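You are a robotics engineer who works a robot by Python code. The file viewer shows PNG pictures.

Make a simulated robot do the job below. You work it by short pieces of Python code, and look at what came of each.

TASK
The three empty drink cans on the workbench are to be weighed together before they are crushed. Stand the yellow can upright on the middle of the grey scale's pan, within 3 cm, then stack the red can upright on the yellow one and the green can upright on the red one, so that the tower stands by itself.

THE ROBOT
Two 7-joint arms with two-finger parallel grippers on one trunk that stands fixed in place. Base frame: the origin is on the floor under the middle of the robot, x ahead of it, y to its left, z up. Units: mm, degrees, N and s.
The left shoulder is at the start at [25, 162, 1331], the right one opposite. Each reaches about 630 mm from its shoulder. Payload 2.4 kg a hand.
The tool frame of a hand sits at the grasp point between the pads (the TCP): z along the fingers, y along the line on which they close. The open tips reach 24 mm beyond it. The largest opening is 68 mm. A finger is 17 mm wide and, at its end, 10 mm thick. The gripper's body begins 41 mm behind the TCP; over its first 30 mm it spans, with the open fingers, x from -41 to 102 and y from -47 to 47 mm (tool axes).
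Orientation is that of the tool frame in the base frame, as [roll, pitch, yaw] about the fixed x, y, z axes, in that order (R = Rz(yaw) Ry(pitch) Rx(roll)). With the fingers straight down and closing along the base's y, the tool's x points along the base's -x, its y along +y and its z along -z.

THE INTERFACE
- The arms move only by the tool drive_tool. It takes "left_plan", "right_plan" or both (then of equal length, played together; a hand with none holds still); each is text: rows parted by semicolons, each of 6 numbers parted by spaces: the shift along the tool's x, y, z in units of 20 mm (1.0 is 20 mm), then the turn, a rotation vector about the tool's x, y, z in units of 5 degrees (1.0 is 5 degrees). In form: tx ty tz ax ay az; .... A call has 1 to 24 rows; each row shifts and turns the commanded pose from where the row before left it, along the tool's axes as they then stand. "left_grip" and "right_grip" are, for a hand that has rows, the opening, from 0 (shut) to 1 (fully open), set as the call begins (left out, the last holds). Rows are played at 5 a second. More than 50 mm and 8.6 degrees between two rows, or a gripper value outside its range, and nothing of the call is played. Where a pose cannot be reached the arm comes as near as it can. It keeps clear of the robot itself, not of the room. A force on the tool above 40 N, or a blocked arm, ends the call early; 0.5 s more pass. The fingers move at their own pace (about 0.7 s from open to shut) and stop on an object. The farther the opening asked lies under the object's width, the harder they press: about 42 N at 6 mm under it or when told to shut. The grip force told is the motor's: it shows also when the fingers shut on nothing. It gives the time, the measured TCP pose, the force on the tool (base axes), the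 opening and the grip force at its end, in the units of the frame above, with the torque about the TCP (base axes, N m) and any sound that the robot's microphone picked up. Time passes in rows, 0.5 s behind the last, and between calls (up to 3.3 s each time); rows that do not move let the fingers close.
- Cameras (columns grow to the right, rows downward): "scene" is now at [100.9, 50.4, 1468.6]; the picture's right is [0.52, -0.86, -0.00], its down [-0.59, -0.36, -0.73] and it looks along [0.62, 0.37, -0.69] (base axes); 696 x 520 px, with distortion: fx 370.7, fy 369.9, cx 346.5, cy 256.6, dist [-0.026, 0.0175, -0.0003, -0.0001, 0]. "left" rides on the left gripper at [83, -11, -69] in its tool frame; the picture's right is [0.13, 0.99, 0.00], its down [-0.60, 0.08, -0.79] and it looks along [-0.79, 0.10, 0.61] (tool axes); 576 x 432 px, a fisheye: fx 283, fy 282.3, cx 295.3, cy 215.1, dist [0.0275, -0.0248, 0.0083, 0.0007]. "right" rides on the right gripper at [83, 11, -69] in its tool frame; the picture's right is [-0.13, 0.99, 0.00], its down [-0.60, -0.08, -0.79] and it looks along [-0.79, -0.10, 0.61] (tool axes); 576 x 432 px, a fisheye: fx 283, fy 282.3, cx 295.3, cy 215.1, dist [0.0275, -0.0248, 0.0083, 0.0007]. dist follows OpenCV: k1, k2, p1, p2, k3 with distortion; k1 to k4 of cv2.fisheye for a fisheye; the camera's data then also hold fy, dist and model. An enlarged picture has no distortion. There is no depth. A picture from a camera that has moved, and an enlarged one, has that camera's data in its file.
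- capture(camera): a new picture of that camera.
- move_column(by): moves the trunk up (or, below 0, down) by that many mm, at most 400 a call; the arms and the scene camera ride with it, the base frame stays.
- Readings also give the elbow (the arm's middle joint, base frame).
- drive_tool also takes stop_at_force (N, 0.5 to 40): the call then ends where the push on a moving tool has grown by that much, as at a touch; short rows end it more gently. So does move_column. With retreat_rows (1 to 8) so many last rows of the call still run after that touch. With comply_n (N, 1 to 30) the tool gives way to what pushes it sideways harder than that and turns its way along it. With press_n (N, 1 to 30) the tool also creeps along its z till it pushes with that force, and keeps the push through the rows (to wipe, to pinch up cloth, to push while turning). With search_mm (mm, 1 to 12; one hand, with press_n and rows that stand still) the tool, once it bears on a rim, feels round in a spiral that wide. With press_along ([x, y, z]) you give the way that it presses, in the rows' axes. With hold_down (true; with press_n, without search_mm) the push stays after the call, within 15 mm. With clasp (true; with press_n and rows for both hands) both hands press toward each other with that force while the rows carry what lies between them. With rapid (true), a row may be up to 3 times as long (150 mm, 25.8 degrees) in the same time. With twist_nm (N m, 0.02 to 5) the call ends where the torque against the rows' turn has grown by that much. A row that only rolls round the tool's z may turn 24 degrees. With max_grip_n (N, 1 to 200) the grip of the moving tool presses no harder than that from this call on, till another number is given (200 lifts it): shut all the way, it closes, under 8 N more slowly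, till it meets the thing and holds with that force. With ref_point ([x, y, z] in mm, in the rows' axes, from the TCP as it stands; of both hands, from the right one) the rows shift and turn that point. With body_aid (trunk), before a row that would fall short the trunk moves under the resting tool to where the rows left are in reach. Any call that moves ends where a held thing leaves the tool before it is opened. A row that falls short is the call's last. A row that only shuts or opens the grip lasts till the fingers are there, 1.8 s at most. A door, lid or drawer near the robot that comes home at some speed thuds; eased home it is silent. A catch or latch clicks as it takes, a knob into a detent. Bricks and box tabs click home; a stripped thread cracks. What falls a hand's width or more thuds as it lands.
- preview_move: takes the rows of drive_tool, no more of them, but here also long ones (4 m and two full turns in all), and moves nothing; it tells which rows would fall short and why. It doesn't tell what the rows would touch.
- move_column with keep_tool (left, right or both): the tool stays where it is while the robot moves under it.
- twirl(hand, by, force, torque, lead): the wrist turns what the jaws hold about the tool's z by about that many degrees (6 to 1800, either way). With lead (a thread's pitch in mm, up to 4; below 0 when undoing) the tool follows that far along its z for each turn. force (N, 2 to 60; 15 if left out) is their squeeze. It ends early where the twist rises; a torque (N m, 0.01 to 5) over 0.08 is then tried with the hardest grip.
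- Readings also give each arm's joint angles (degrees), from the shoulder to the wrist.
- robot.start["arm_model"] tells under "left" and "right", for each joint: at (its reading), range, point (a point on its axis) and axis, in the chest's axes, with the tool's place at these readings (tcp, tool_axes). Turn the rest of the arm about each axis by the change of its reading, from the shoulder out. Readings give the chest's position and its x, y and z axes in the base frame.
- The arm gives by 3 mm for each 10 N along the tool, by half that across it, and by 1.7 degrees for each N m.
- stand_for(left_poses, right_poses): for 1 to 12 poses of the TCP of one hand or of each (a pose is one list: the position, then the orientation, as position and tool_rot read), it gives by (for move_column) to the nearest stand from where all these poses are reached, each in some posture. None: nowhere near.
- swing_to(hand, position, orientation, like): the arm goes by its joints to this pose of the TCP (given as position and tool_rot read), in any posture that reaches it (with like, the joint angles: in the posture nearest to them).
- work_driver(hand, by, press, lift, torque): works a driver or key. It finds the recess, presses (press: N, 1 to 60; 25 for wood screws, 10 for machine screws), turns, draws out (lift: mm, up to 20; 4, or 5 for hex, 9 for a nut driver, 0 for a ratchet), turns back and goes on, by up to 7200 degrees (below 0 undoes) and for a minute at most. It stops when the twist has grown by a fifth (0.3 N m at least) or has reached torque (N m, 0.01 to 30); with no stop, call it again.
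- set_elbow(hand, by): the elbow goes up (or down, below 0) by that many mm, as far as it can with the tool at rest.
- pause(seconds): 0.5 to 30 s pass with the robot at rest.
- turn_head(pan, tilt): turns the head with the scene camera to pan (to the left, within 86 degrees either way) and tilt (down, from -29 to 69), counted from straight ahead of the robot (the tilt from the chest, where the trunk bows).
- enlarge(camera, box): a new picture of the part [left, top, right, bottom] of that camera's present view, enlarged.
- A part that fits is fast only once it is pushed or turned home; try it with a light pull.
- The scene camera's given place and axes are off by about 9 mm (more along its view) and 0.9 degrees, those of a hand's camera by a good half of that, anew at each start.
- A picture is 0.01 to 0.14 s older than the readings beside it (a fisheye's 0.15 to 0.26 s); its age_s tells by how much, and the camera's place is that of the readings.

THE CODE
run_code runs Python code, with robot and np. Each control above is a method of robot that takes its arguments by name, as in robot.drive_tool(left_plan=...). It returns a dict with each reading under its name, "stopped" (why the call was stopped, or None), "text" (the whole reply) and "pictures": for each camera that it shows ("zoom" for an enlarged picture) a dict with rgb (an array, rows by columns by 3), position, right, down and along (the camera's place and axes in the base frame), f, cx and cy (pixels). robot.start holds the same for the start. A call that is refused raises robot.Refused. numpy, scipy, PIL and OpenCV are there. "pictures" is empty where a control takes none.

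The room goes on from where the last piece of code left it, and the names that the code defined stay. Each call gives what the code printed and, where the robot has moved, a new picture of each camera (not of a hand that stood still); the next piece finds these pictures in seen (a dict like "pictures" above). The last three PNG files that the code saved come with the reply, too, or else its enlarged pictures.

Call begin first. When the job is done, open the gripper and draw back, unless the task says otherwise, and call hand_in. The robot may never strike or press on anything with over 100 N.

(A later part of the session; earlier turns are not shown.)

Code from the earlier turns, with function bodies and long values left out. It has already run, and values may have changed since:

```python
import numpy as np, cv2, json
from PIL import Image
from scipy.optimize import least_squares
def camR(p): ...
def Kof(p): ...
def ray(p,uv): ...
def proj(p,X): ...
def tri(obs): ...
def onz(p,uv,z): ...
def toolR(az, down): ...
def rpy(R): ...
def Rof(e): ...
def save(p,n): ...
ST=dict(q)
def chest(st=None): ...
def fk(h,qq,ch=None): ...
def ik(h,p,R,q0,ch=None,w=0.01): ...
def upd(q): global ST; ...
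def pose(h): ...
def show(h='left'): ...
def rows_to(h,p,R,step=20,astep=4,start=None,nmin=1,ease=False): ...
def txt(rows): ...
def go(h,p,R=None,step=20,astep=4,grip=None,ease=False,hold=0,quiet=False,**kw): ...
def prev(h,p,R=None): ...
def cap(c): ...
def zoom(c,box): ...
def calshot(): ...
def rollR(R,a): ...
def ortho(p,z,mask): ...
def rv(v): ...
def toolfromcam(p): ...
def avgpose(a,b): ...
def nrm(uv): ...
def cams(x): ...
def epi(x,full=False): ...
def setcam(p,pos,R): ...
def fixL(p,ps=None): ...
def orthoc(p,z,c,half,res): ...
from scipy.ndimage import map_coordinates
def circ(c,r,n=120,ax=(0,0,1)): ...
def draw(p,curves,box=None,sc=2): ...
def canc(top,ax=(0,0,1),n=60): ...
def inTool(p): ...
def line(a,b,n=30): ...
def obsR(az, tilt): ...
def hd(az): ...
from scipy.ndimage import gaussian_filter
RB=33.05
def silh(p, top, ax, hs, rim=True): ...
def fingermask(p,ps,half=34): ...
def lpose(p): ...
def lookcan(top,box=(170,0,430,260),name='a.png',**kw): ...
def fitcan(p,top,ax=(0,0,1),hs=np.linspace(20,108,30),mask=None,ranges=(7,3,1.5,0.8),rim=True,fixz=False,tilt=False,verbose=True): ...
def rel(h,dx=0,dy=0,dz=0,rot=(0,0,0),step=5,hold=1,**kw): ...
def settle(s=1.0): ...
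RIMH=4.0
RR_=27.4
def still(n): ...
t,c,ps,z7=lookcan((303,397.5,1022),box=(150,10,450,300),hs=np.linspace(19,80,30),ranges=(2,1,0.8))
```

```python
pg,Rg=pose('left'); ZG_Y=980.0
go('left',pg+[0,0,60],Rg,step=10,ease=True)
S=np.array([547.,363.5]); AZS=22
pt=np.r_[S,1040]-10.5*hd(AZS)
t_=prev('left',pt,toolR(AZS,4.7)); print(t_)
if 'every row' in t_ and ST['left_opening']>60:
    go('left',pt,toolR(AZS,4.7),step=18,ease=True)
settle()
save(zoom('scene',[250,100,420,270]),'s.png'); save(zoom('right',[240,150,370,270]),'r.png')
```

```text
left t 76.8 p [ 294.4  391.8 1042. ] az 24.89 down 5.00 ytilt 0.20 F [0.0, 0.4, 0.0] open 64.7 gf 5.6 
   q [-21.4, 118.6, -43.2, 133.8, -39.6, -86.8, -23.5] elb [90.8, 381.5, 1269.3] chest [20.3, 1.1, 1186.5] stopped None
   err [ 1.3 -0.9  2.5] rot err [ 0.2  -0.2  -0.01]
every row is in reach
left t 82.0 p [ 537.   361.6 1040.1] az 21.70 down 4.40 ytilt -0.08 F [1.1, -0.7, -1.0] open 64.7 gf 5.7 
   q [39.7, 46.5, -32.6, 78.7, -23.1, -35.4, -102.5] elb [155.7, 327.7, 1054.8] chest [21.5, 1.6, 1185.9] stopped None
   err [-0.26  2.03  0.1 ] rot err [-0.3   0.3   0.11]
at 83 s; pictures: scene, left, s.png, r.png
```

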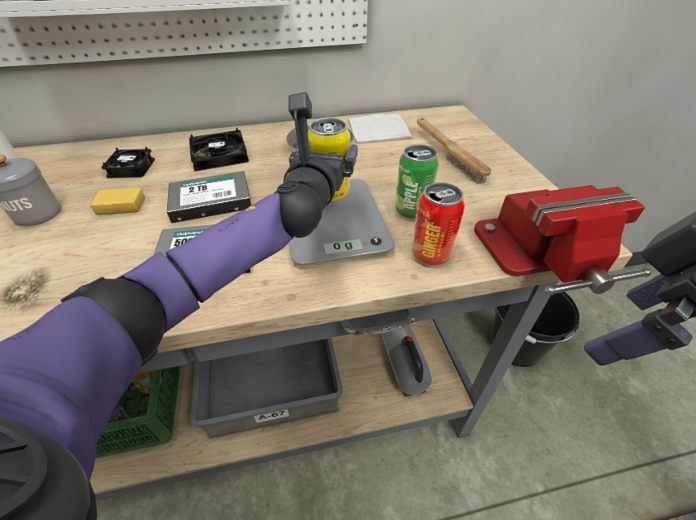

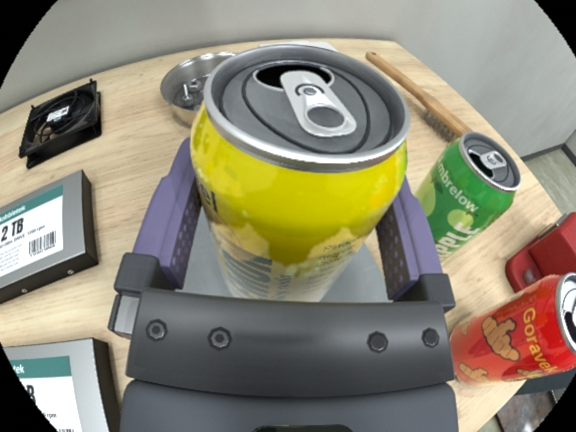

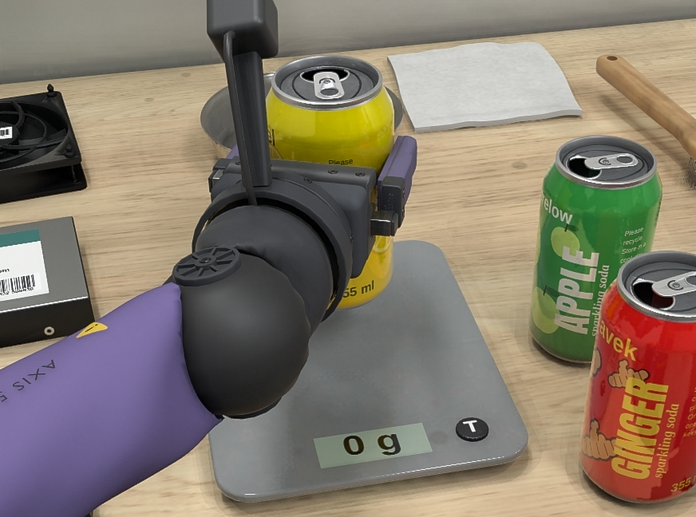

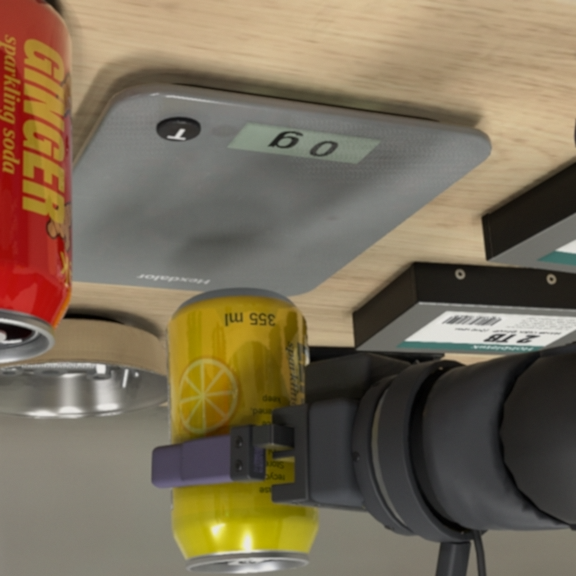

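```python
def wrel(h,d,step=4,hold=1,**kw):
    v=pose(h)[1].T@np.array(d,float); return rel(h,*v,step=step,hold=hold,**kw)
def side(boxr=(265,150,345,215),boxs=(295,190,395,270),name='v.png'):
    a=zoom('right',boxr); b=zoom('scene',boxs)
    A=a['rgb'][::-1,::-1]; B=b['rgb']; H=max(A.shape[0],B.shape[0])
    pad=lambda I: np.vstack([I,np.zeros((H-I.shape[0],I.shape[1],3),np.uint8)])
    Image.fromarray(np.hstack([pad(A),pad(B)])).save(name); return a,b
wrel('left',(0.3,-1,-37.5),step=5,stop_at_force=4); q=settle(); print(q['left_mean force']); show()
side();
```

```text
left t 85.3 p [ 536.7  359.3 1002. ] az 21.80 down 4.40 ytilt -0.08 F [0.0, 0.2, 0.1] open 64.7 gf 6.2 
   q [36.5, 41.3, -30.0, 71.4, -35.0, -30.2, -94.9] elb [158.5, 307.5, 1038.1] chest [21.4, 1.6, 1185.9] stopped None
[0.03, 0.12, -0.45]
left t 86.3 p [ 536.7  359.3 1002. ] az 21.80 down 4.40 ytilt -0.08 F [0.4, -0.6, 0.8] open 64.7 gf 6.0 
   q [36.5, 41.3, -30.0, 71.4, -35.0, -30.2, -94.9] elb [158.5, 307.5, 1038.1] chest [21.4, 1.6, 1185.9] stopped None
at 86 s; pictures: scene, left, v.png
```

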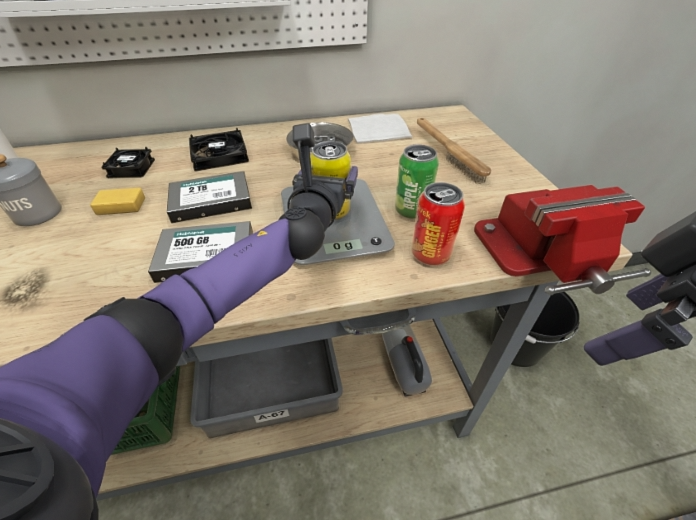

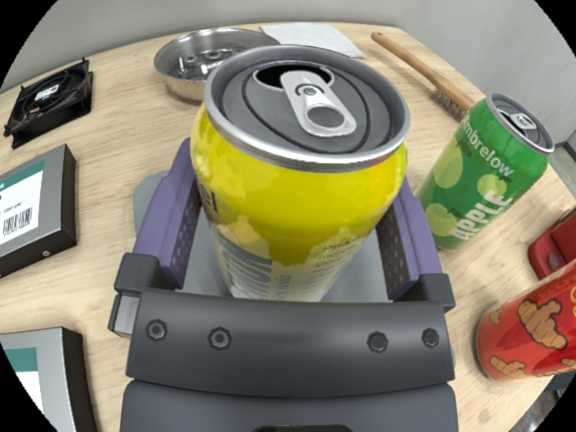

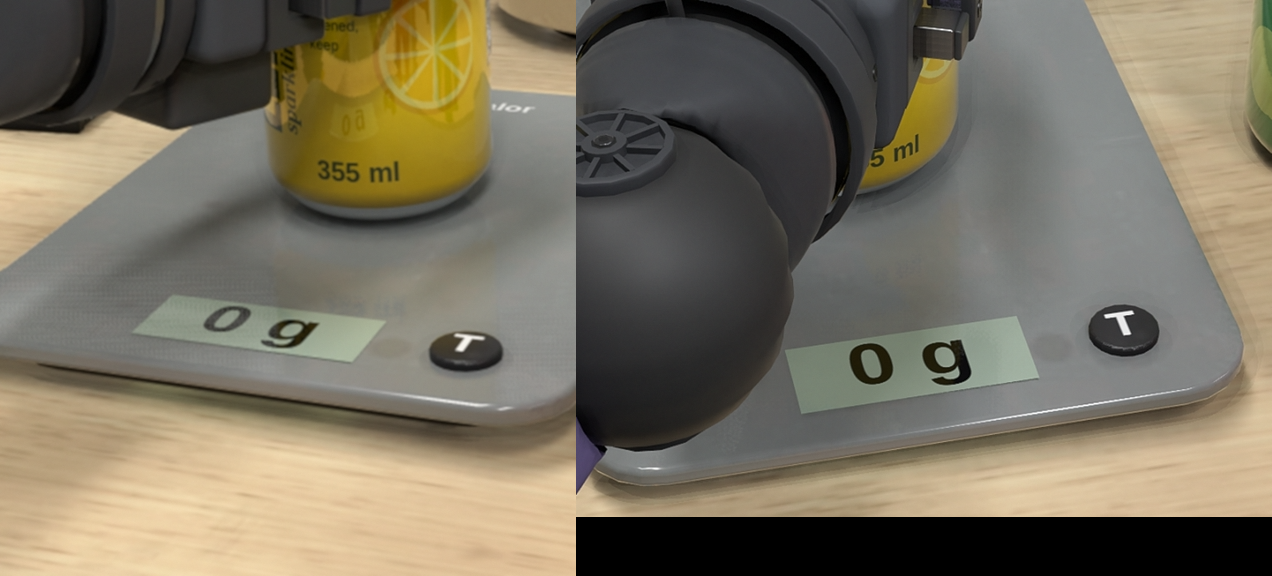

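```python
def disp():
    z=zoom('scene',(318,234,368,258)); return z['rgb']
def dsig(I):
    g=cv2.resize(cv2.cvtColor(I,cv2.COLOR_RGB2GRAY),None,fx=.25,fy=.25,interpolation=cv2.INTER_AREA).astype(float); return g
def touch(n,stepmm=1.0,box=(322,238,364,254)):
    ims=[zoom('scene',box)['rgb']]
    for i in range(n):
        wrel('left',(0,0,-stepmm),step=1,hold=0); q=settle(1.2)
        ims.append(zoom('scene',box)['rgb']); a,b=dsig(ims[-2]),dsig(ims[-1]); H,W_=a.shape
        d=(np.abs(a-b)[H//4:3*H//4,W_//5:4*W_//5]>45).mean()
        print('   mean F',q['left_mean force'],'disp change %.3f'%d)
        if q['left_mean force'][2]>0.7 or d>0.06: break
    Image.fromarray(np.vstack([cv2.resize(I,None,fx=.5,fy=.5) for I in ims])).save('d.png')
touch(7)
side();
```

```text
left t 86.6 p [ 536.7  359.3 1002. ] az 21.80 down 4.40 ytilt -0.08 F [1.1, 0.3, -0.5] open 64.7 gf 6.1 
   q [36.5, 41.3, -30.0, 71.4, -35.0, -30.2, -94.9] elb [158.5, 307.5, 1038.1] chest [21.4, 1.6, 1185.9] stopped None
   mean F [0.0, -0.11, -0.09] disp change 0.000
left t 88.5 p [ 536.   358.6 1000.2] az 21.60 down 4.40 ytilt -0.10 F [0.5, -0.1, -0.1] open 64.7 gf 5.6 
   q [36.2, 41.2, -29.9, 71.6, -35.4, -30.3, -94.7] elb [155.8, 309.2, 1036.1] chest [21.4, 1.5, 1185.9] stopped None
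   mean F [0.07, -0.06, -0.22] disp change 0.000
left t 90.1 p [536.5 358.6 999.9] az 21.70 down 4.40 ytilt -0.08 F [0.0, 0.0, 0.8] open 64.7 gf 5.4 
   q [36.3, 41.0, -29.9, 71.3, -35.5, -30.2, -94.6] elb [155.6, 311.4, 1038.5] chest [21.4, 1.5, 1185.9] stopped None
   mean F [0.12, -0.23, -0.46] disp change 0.000
left t 91.9 p [537.5 359.8 999.6] az 21.80 down 4.30 ytilt -0.06 F [0.4, 0.7, 3.3] open 64.7 gf 6.3 
   q [36.2, 40.7, -29.6, 70.7, -36.3, -29.8, -94.1] elb [156.2, 310.2, 1038.2] chest [21.3, 1.5, 1185.9] stopped None
   mean F [0.39, 0.51, 2.72] disp change 0.189
at 93 s; pictures: scene, left, d.png, v.png
```

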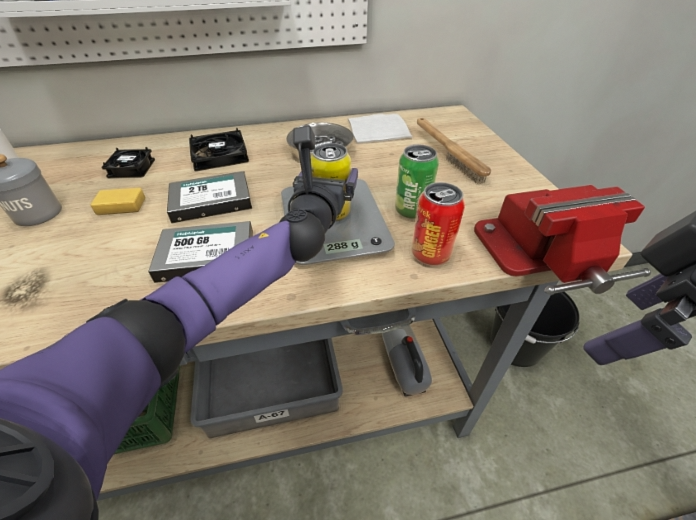

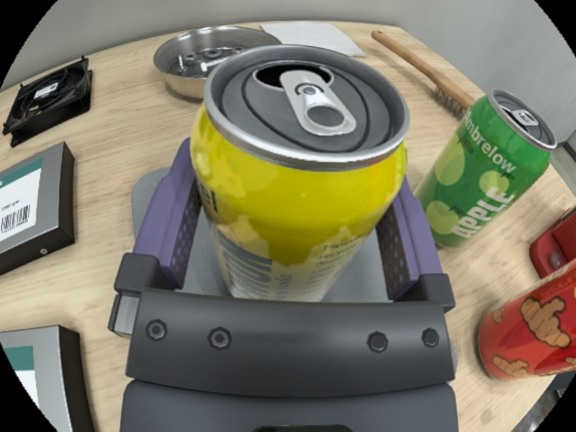

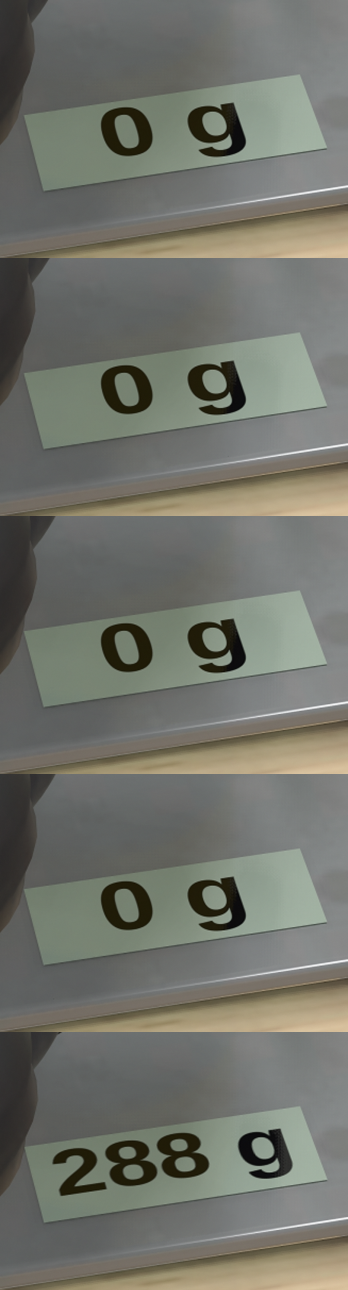

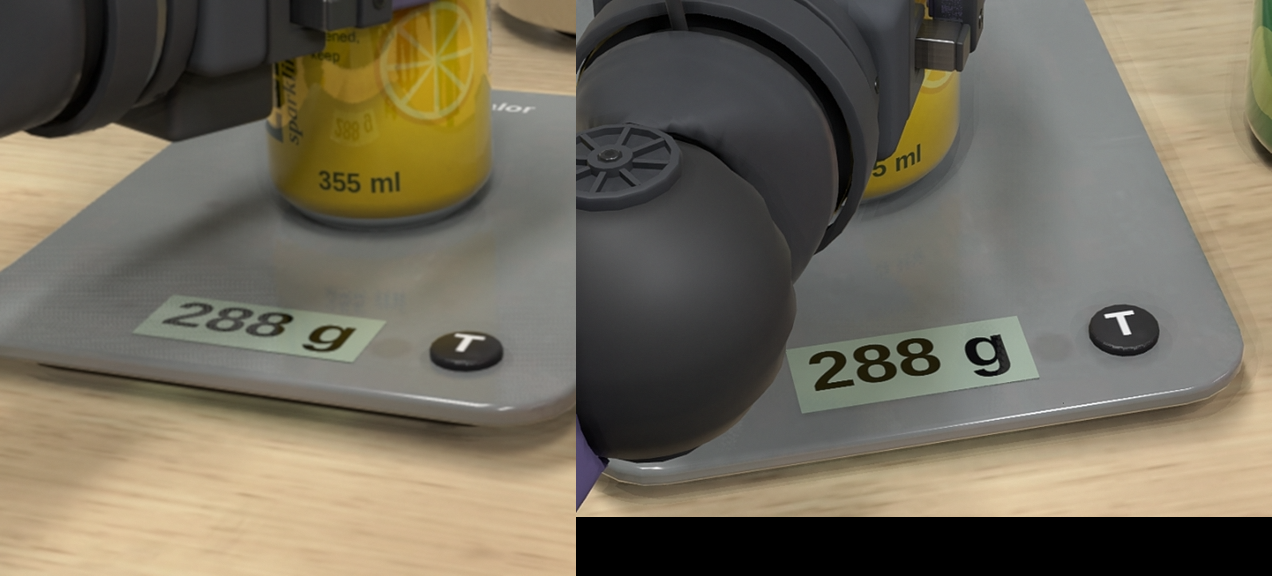

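```python
PY_PLACE=pose('left'); zheld=zoom('left',(150,10,450,300))
q=upd(robot.drive_tool(left_plan=still(5),left_grip=1)); settle(); show()
z8=zoom('left',(150,10,450,300))
Image.fromarray(np.hstack([zheld['rgb'],z8['rgb']])).save('a.png')
side();
```

```text
left t 95.2 p [536.9 359.6 999.2] az 21.70 down 4.30 ytilt -0.02 F [0.7, -0.6, 0.2] open 67.9 gf 0.0 
   q [36.2, 40.7, -29.7, 70.9, -36.2, -29.9, -94.2] elb [156.2, 307.8, 1036.5] chest [21.4, 1.5, 1185.9] stopped None
at 95 s; pictures: scene, left, a.png, v.png
```

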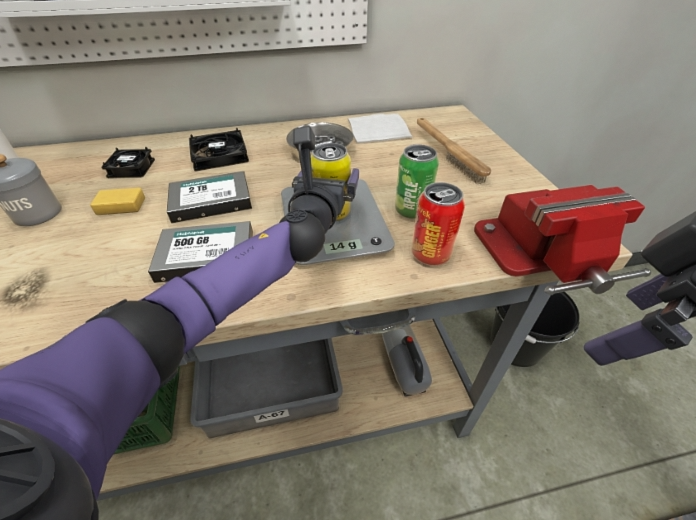

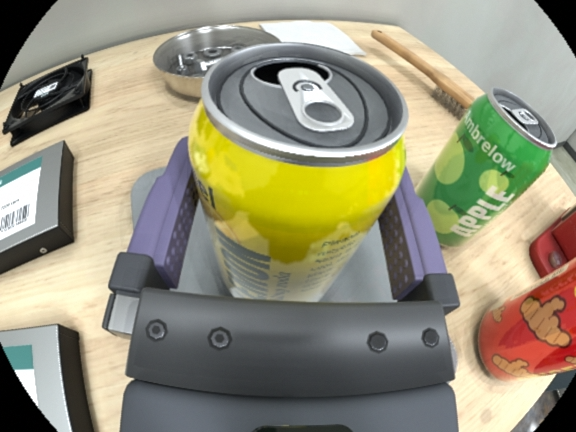

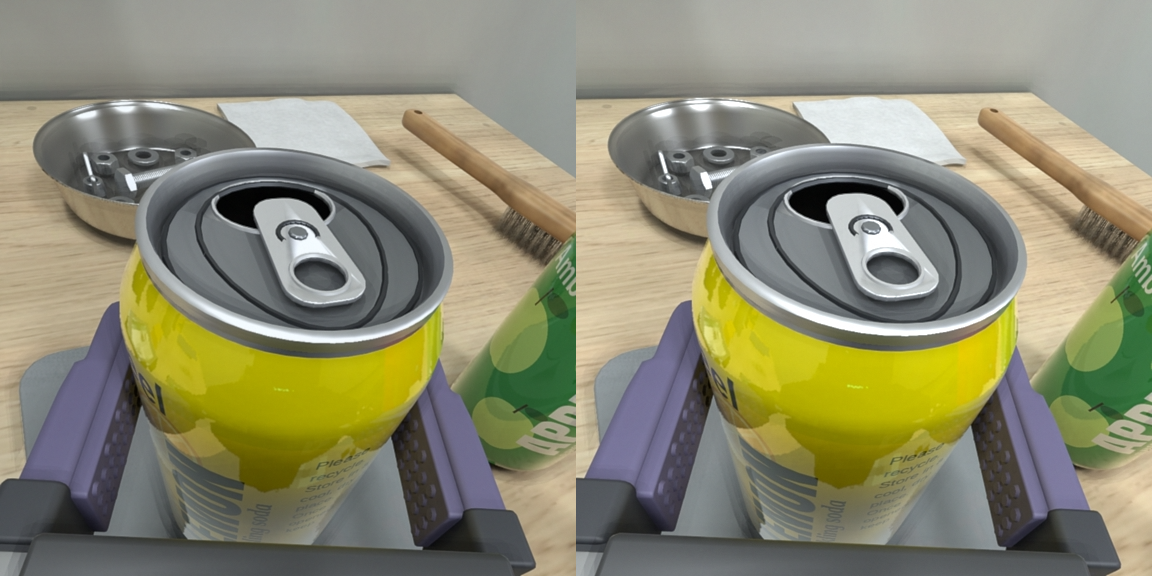

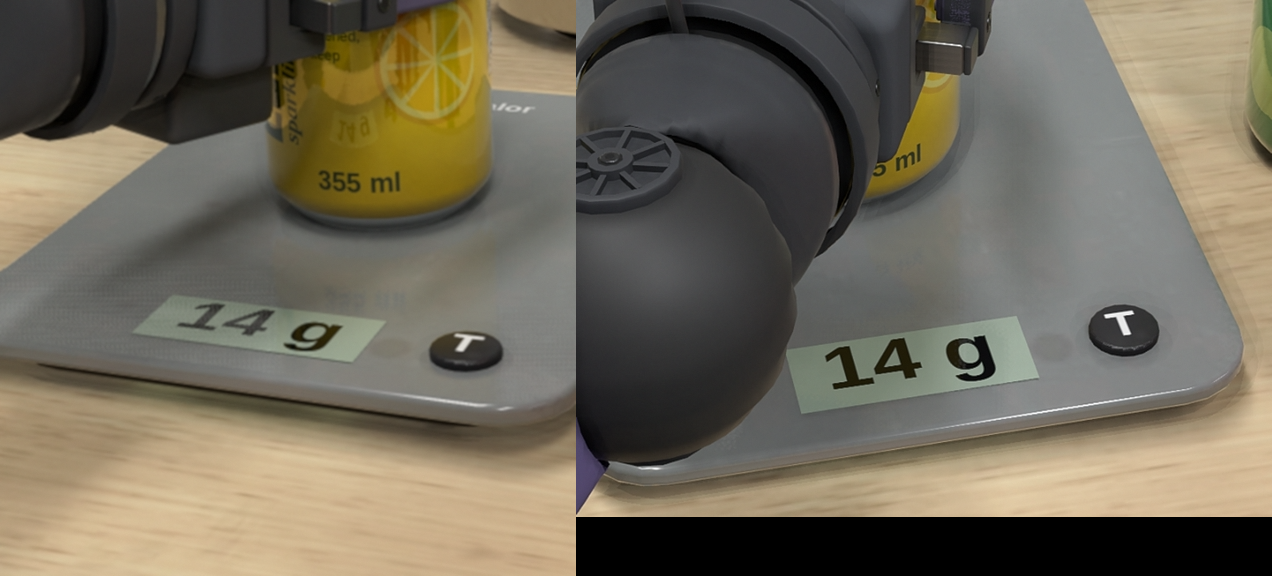

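```python
refR=zoom('right',(270,170,335,250))
rel('left',dy=-0.3,dz=-24,step=2); settle()
r2=zoom('right',(270,170,335,250))
Yt=np.array([547,363.5,1041.])
t,c,ps,z9=lookcan(Yt,box=(160,0,440,280),hs=np.linspace(19,80,30),name=None); MY=[t]
rel('left',dz=-25,step=5); settle()
t,c,ps,z10=lookcan(t,box=(160,0,440,280),hs=np.linspace(19,80,30),name=None); MY.append(t)
rel('left',dz=-25,step=5); settle()
t,c,ps,z11=lookcan(t,box=(160,0,440,280),hs=np.linspace(19,80,30)); MY.append(t)
r3=zoom('right',(270,170,335,250))
Image.fromarray(np.hstack([refR['rgb'][::-1,::-1],r3['rgb'][::-1,::-1]])).save('b.png')
```

```text
left t 98.1 p [ 514.3  349.3 1001.2] az 21.80 down 4.50 ytilt -0.02 F [0.6, -0.6, -0.2] open 67.9 gf 0.1 
   q [30.4, 44.5, -29.1, 81.4, -33.5, -35.7, -95.0] elb [138.5, 321.2, 1035.3] chest [21.2, 1.5, 1185.9] stopped None
fit [ 545.54  363.41 1040.36    0.      0.  ] n 103 med res 0.05
top [ 545.54  363.41 1040.36] | in tool: top [42.   -0.97 30.76] axis at pads y -0.95 z 34.00
left t 100.6 p [ 491.4  340.8 1002.3] az 21.70 down 4.50 ytilt -0.02 F [-0.1, 1.2, 0.1] open 67.9 gf 0.0 
   q [24.5, 47.9, -27.9, 90.8, -32.5, -40.8, -94.7] elb [119.4, 331.1, 1033.5] chest [21.0, 1.6, 1185.9] stopped None
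fit [ 545.73  363.72 1039.71    0.      0.  ] n 120 med res 0.07
top [ 545.73  363.72 1039.71] | in tool: top [41.89 -0.39 55.8 ] axis at pads y -0.36 z 59.07
left t 103.1 p [ 468.3  331.6 1004.2] az 21.80 down 4.40 ytilt -0.04 F [1.1, 0.6, -0.2] open 67.9 gf 0.1 
   q [18.5, 50.9, -26.5, 99.5, -32.5, -45.8, -93.9] elb [100.8, 341.9, 1035.1] chest [21.4, 1.4, 1185.8] stopped None
fit [ 546.85  363.88 1040.46    0.      0.  ] n 120 med res 0.10
top [ 546.85  363.88 1040.46] | in tool: top [42.06 -0.56 82.13] axis at pads y -0.54 z 85.38
at 104 s; pictures: scene, left, a.png, b.png
```

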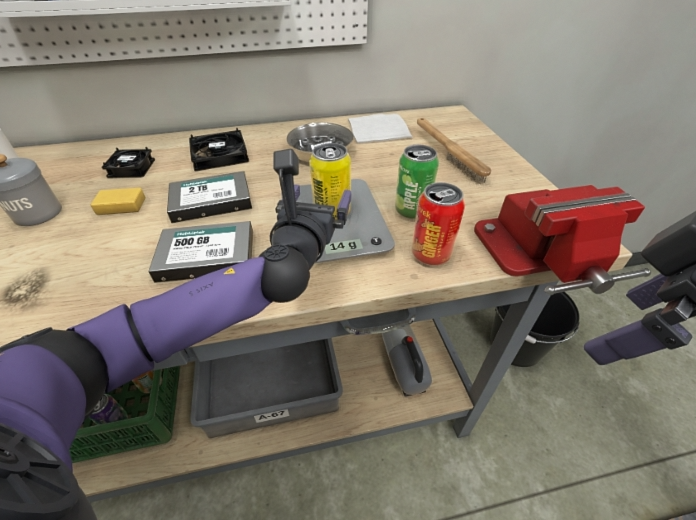

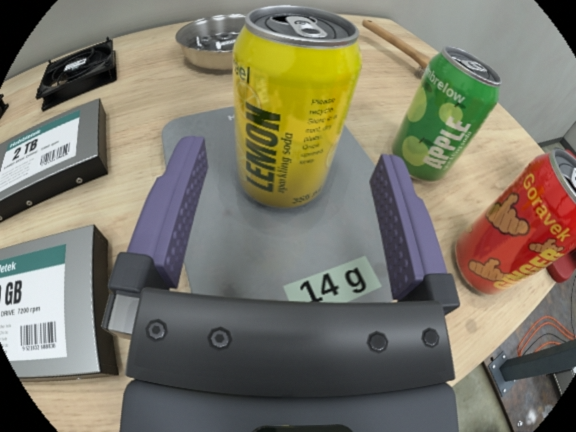

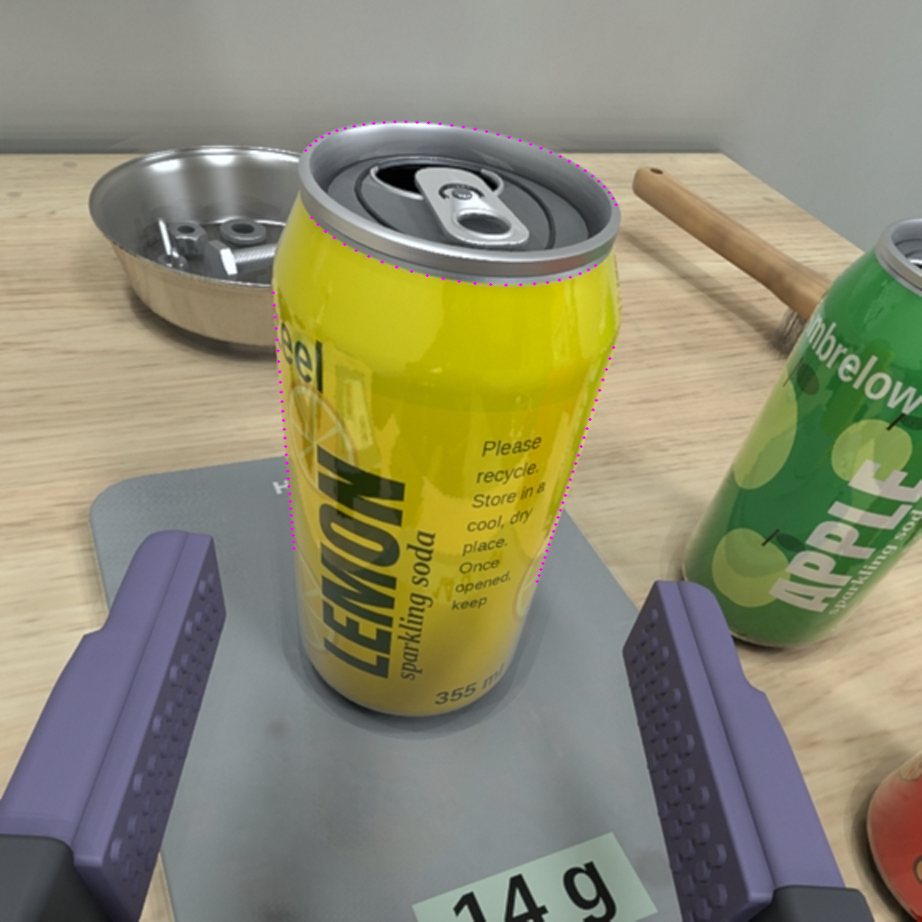

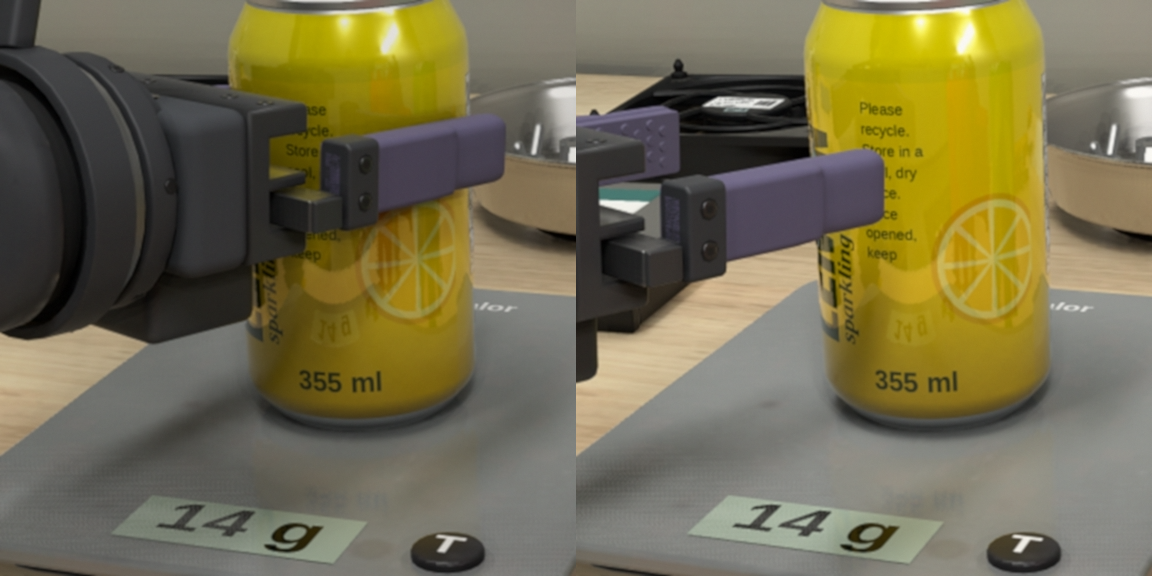

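```python
YT=np.array([545.7,363.6,1040.3])
RD=np.array([557.3,178.6,1022.]); AZR=4
rel('left',dz=-25,step=8)
p1=RD-100*hd(AZR); p1[2]=990
t_=prev('left',p1,toolR(AZR,4.5)); print(t_)
if 'every row' in t_: go('left',p1,toolR(AZR,4.5),step=18,ease=True)
settle()
t,c,ps,z=lookcan(RD,box=(160,0,440,280),hs=np.linspace(19,100,30))
```

```text
left t 106.2 p [ 445.2  322.2 1006.3] az 21.70 down 4.50 ytilt -0.01 F [-0.2, -0.4, 0.4] open 67.9 gf 0.0 
   q [12.9, 53.3, -25.0, 107.0, -33.2, -50.2, -92.8] elb [85.8, 347.4, 1040.0] chest [21.2, 1.5, 1185.8] stopped None
every row is in reach
left t 109.5 p [458.6 171.6 989.1] az 4.50 down 4.70 ytilt -0.08 F [0.2, -0.4, 0.2] open 67.9 gf 0.1 
   q [21.0, 37.7, -39.5, 108.6, -38.3, -48.2, -102.4] elb [115.0, 298.1, 999.7] chest [20.8, 0.7, 1186.3] stopped None
   err [ 1.06 -0.02 -0.9 ] rot err [ 0.5  -0.2   0.04]
fit [ 560.17  177.16 1021.73    0.      0.  ] n 118 med res 0.12
top [ 560.17  177.16 1021.73] | in tool: top [41.07  2.69 98.58] axis at pads y 2.78 z 101.96
at 111 s; pictures: scene, left, a.png
```

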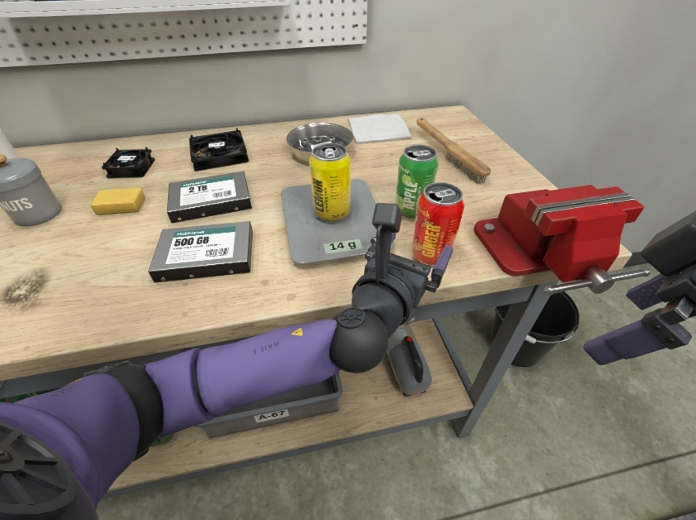

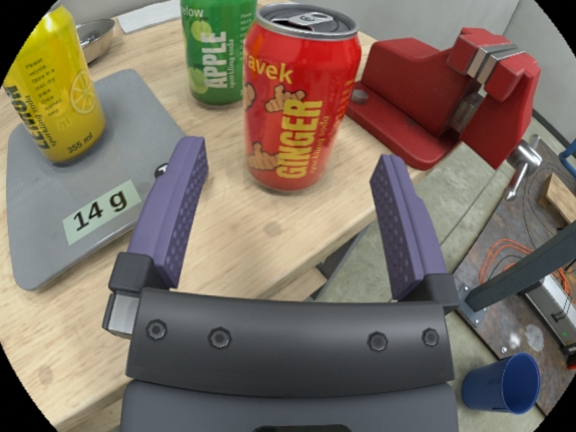

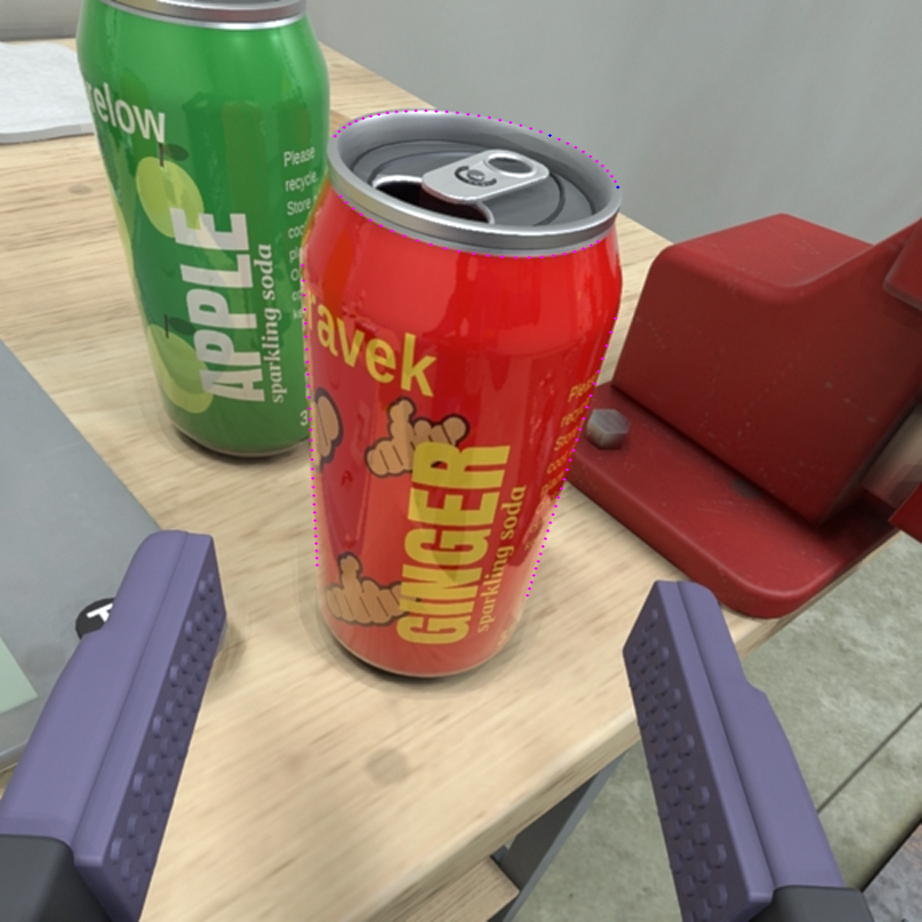

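```python
def approach(t,c,zs,ytgt=-0.4,gain=0.9,**kw):
    for zt in zs:
        dy=(c[1]-ytgt)*gain; dz=c[2]-zt
        if abs(dy)>6 or (zt<40 and abs(dy)>2): print('large offset; stop'); break
        rel('left',dy=dy,dz=dz,step=5 if dz>15 else 2,**kw); settle()
        t0=t; t,c,ps,z=lookcan(t,box=(160,0,440,280),hs=np.linspace(19,80,30),ranges=(4,2,1,0.8))
        if np.linalg.norm(t-t0)>4: print('can differs; stop'); break
    return t,c
t,c=approach(t,c,[60,42])
```

```text
left t 112.7 p [500.2 172.3 984.5] az 4.10 down 4.70 ytilt -0.11 F [-0.3, 0.3, 0.5] open 67.9 gf 0.1 
   q [28.7, 33.0, -40.6, 95.8, -37.5, -41.8, -101.9] elb [142.7, 279.9, 1004.4] chest [21.1, 0.7, 1186.3] stopped None
fit [ 559.17  177.2  1022.04    0.      0.  ] n 117 med res 0.11
top [ 559.17  177.2  1022.04] | in tool: top [42.1  -1.72 55.66] axis at pads y -1.66 z 59.14
left t 114.9 p [516.5 174.5 982.9] az 4.00 down 4.70 ytilt -0.11 F [0.2, 0.3, -0.5] open 67.9 gf 0.1 
   q [31.7, 31.3, -40.7, 90.2, -37.6, -38.9, -101.3] elb [155.8, 271.9, 1006.4] chest [21.2, 0.7, 1186.3] stopped None
fit [ 558.19  177.85 1022.37    0.      0.  ] n 120 med res 0.10
top [ 558.19  177.85 1022.37] | in tool: top [41.88 -0.08 38.83] axis at pads y 0.02 z 42.28
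at 116 s; pictures: scene, left, a.png
```

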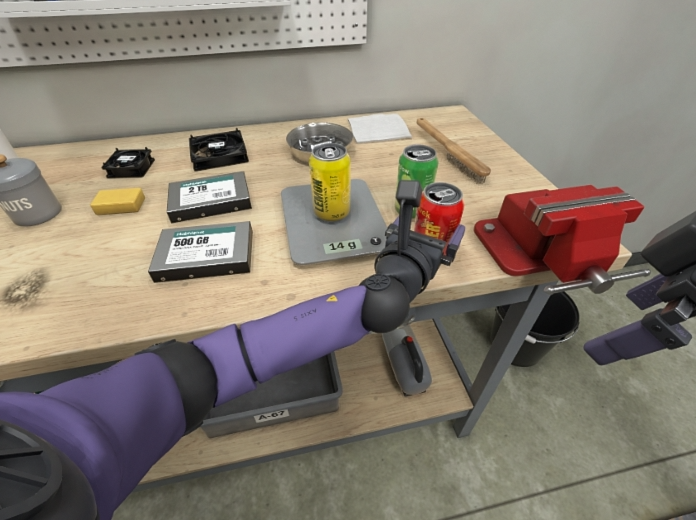

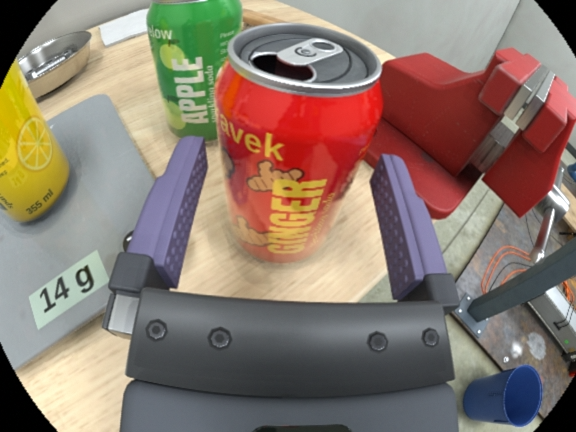

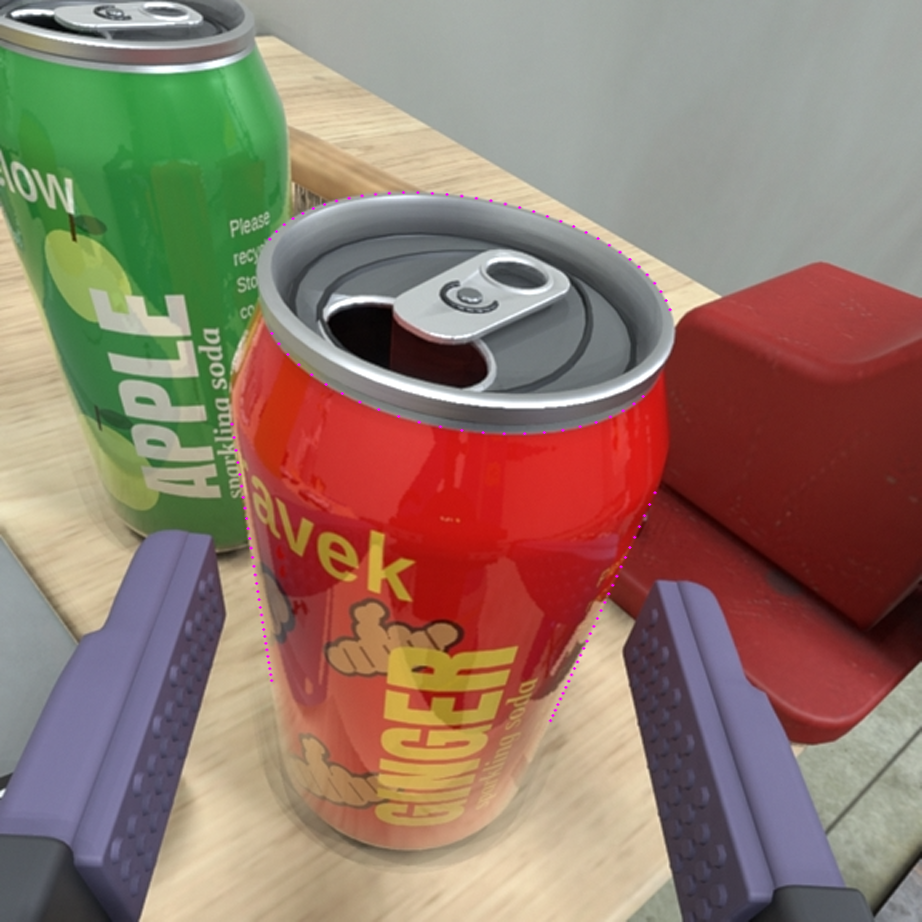

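```python
t,c=approach(t,c,[32,23],gain=0.6)
```

```text
left t 118.0 p [527.  176.  984.2] az 4.00 down 4.70 ytilt -0.10 F [-0.2, -0.5, 0.2] open 67.9 gf 0.0 
   q [33.7, 30.0, -40.8, 86.4, -37.9, -37.0, -100.7] elb [160.2, 267.2, 1008.0] chest [21.3, 0.7, 1186.3] stopped None
fit [ 558.15  177.25 1023.79    0.      0.  ] n 104 med res 0.07
top [ 558.15  177.25 1023.79] | in tool: top [41.82  0.56 27.94] axis at pads y 0.63 z 31.35
left t 120.5 p [536.3 175.5 982.5] az 4.00 down 4.70 ytilt -0.10 F [-0.6, -0.1, 0.5] open 67.9 gf 0.0 
   q [35.2, 28.6, -40.8, 82.9, -38.6, -35.3, -100.1] elb [168.0, 261.3, 1007.6] chest [21.3, 0.7, 1186.3] stopped None
fit [ 564.83  176.8  1020.82    0.      0.  ] n 98 med res 0.23
top [ 564.83  176.8  1020.82] | in tool: top [40.84  1.04 25.3 ] axis at pads y 1.11 z 28.62
can differs; stop
at 122 s; pictures: scene, left, a.png
```

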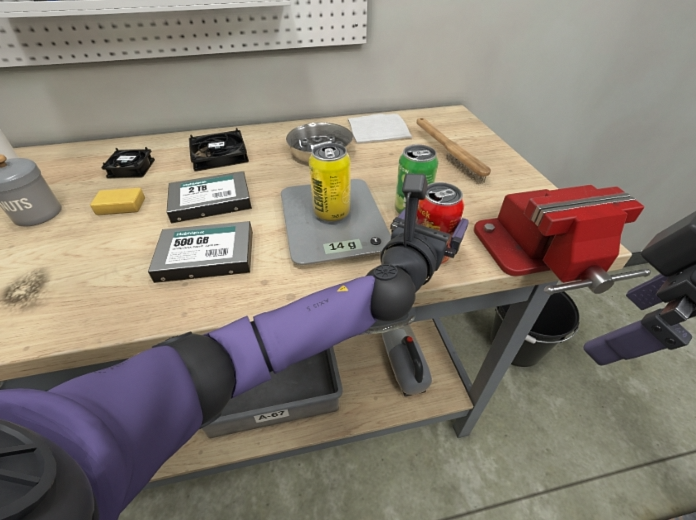

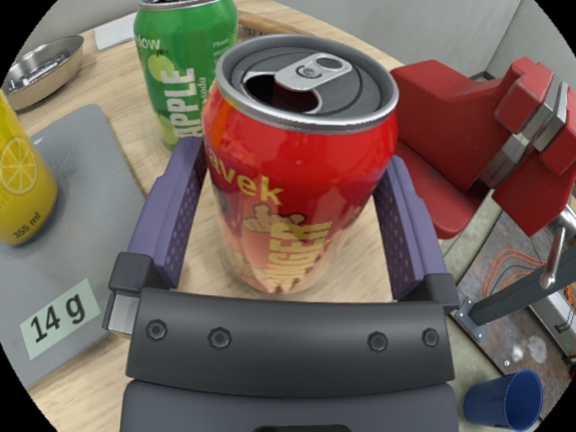

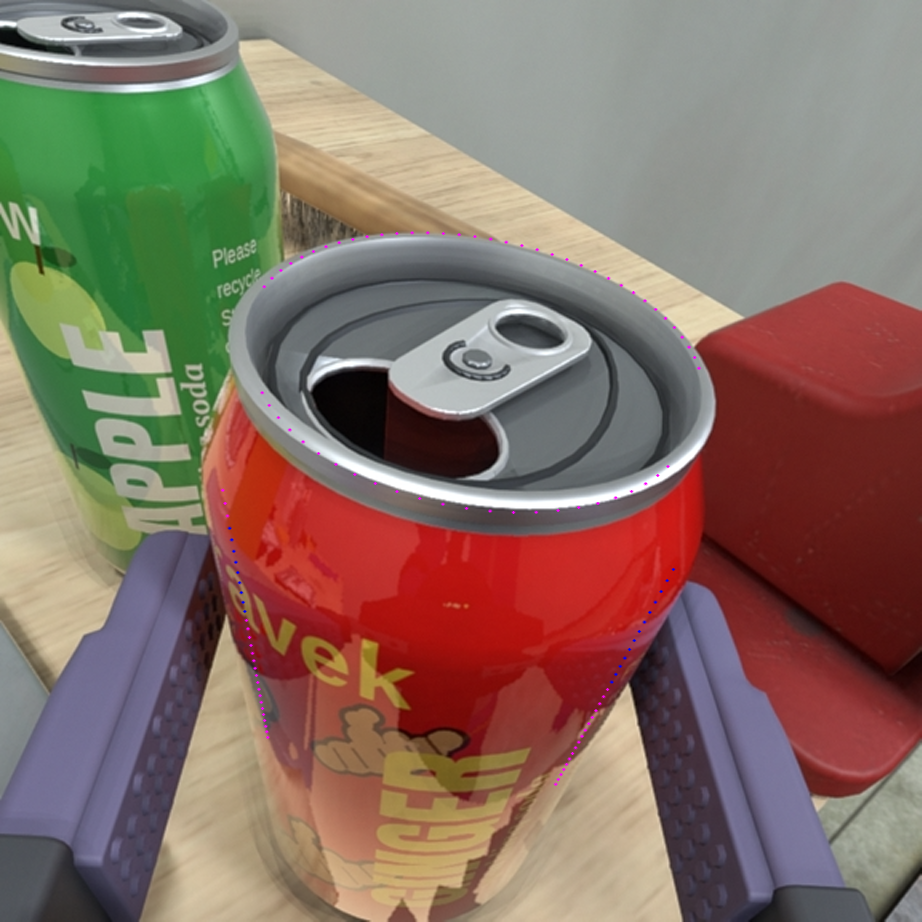

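```python
def silh(p,top,ax,hs,rim=True):
    ax=np.array(ax,float); ax=ax/np.linalg.norm(ax); v=p['position']-top; hv=v@ax; w=v-hv*ax; d=np.linalg.norm(w); e1=w/d; e2=np.cross(ax,e1)
    X=[];Nn=[]
    a0=np.arccos(min(RB/d,1))
    for sg in (1,-1):
        n=np.cos(a0)*e1+sg*np.sin(a0)*e2
        for h in hs: X.append(top-h*ax+RB*n); Nn.append(n)
    if rim:
        a1=np.degrees(np.arccos(min(RR_/d,1)))
        for a in np.radians(np.linspace(a1+3,357-a1,36)):
            n=np.cos(a)*e1+np.sin(a)*e2; c=top-1.1*ax+(RR_-1.1)*n; t=np.cross(ax,n)
            m=np.cross(t,c-p['position']); m/=np.linalg.norm(m)
            if m@(n+ax)<0: m=-m
            X.append(c+1.1*m); Nn.append(m)
        for a in np.radians(np.linspace(-a1+12,a1-12,24)):
            n=np.cos(a)*e1+np.sin(a)*e2; X.append(top-RIMH*ax+(RR_-0.3)*n); Nn.append(-ax)
    return np.array(X),np.array(Nn)
import inspect
def fitcan(p,top,ax=(0,0,1),hs=np.linspace(20,108,30),mask=None,ranges=(7,3,1.5,0.8),rim=True,fixz=False,tilt=False,verbose=True):
    lab=gaussian_filter(cv2.cvtColor(p['rgb'],cv2.COLOR_RGB2LAB).astype(float),(0.8,0.8,0))
    x=np.r_[np.array(top,float),0,0]; ax0=np.array(ax,float); H,W_=lab.shape[:2]
    free=np.array([1,1,not fixz,tilt,tilt],bool); nh=len(hs)
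    axf=lambda x: ax0+np.array([x[3],x[4],0])/100
    wc=np.tile([1,1.5,1.5],(2*nh+(60 if rim else 0),1)); wc[:2*nh,0]=0.6
    if rim: wc[-24:,0]=0
    for rg_ in ranges:
        X,Nn=silh(p,x[:3],axf(x),hs,rim); uv=proj(p,X); du=proj(p,X+Nn*0.5)-uv
        tg=np.zeros_like(uv)
        for a,b in ([(0,nh),(nh,2*nh)]+([(2*nh,2*nh+36),(2*nh+36,len(uv))] if rim else [])): tg[a:b]=np.gradient(uv[a:b],axis=0)
        n=np.c_[-tg[:,1],tg[:,0]]; n/=np.linalg.norm(n,axis=1)[:,None]; n*=np.sign((n*du).sum(1))[:,None]
        ppm=p['f']/((X-p['position'])@camR(p)[:,2]); s=np.linspace(-1,1,81)
        S=np.maximum(rg_*ppm,2)[:,None]*s; U=uv[:,None]+S[...,None]*n[:,None]
        g=np.sqrt(sum((wc[:,c:c+1]*(map_coordinates(lab[...,c],[U[...,1]+.5*n[:,1:2],U[...,0]+.5*n[:,0:1]],order=1)-map_coordinates(lab[...,c],[U[...,1]-.5*n[:,1:2],U[...,0]-.5*n[:,0:1]],order=1)))**2 for c in range(3)))
        k=(g*np.exp(-s**2*0.7)).argmax(1); E=U[np.arange(len(U)),k]; gm=g[np.arange(len(U)),k]
        ok=(gm>3)&(U.min((1,2))>2)&(U[...,0].max(1)<W_-2)&(U[...,1].max(1)<H-2)
        if mask is not None: ok[:2*nh]&=(map_coordinates(mask,[U[...,1],U[...,0]],order=0).min(1)>0)[:2*nh]
        def f(d):
            y=x.copy(); y[free]+=d
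            return (((proj(p,silh(p,y[:3],axf(y),hs,rim)[0])-E)*n).sum(1)/ppm)[ok]
        so=least_squares(f,np.zeros(free.sum()),loss='cauchy',f_scale=max(0.15,rg_/5)); x[free]+=so.x
    if verbose: print('fit',x,'n',ok.sum(),'med res %.2f'%np.median(np.abs(so.fun)))
    X,_=silh(p,x[:3],axf(x),hs,rim)
    return x[:3],axf(x),[(X[ok],(255,0,255)),(X[~ok],(0,0,255))] if (~ok).any() else [(X,(255,0,255))]
t,c,ps,z=lookcan((558.2,177.3,1022.3),box=(160,0,440,280),hs=np.linspace(19,80,30),ranges=(3,2,1,0.8))
for zz,tt in ((z7,(303,397.5,1022)),(z9,YT),(z10,YT),(z11,YT)): fitcan(zz,tt,hs=np.linspace(40,80,30),ranges=(3,2,1,0.8))
```

```text
fit [ 558.68  177.26 1022.94    0.      0.  ] n 87 med res 0.06
top [ 558.68  177.26 1022.94] | in tool: top [42.46  0.15 19.05] axis at pads y 0.22 z 22.49
fit [ 301.87  396.89 1021.31    0.      0.  ] n 109 med res 0.11
fit [ 545.7   363.44 1040.29    0.      0.  ] n 119 med res 0.09
fit [ 545.81  363.74 1039.69    0.      0.  ] n 120 med res 0.06
fit [ 546.85  363.89 1040.49    0.      0.  ] n 120 med res 0.08
at 122 s; pictures: a.png
```

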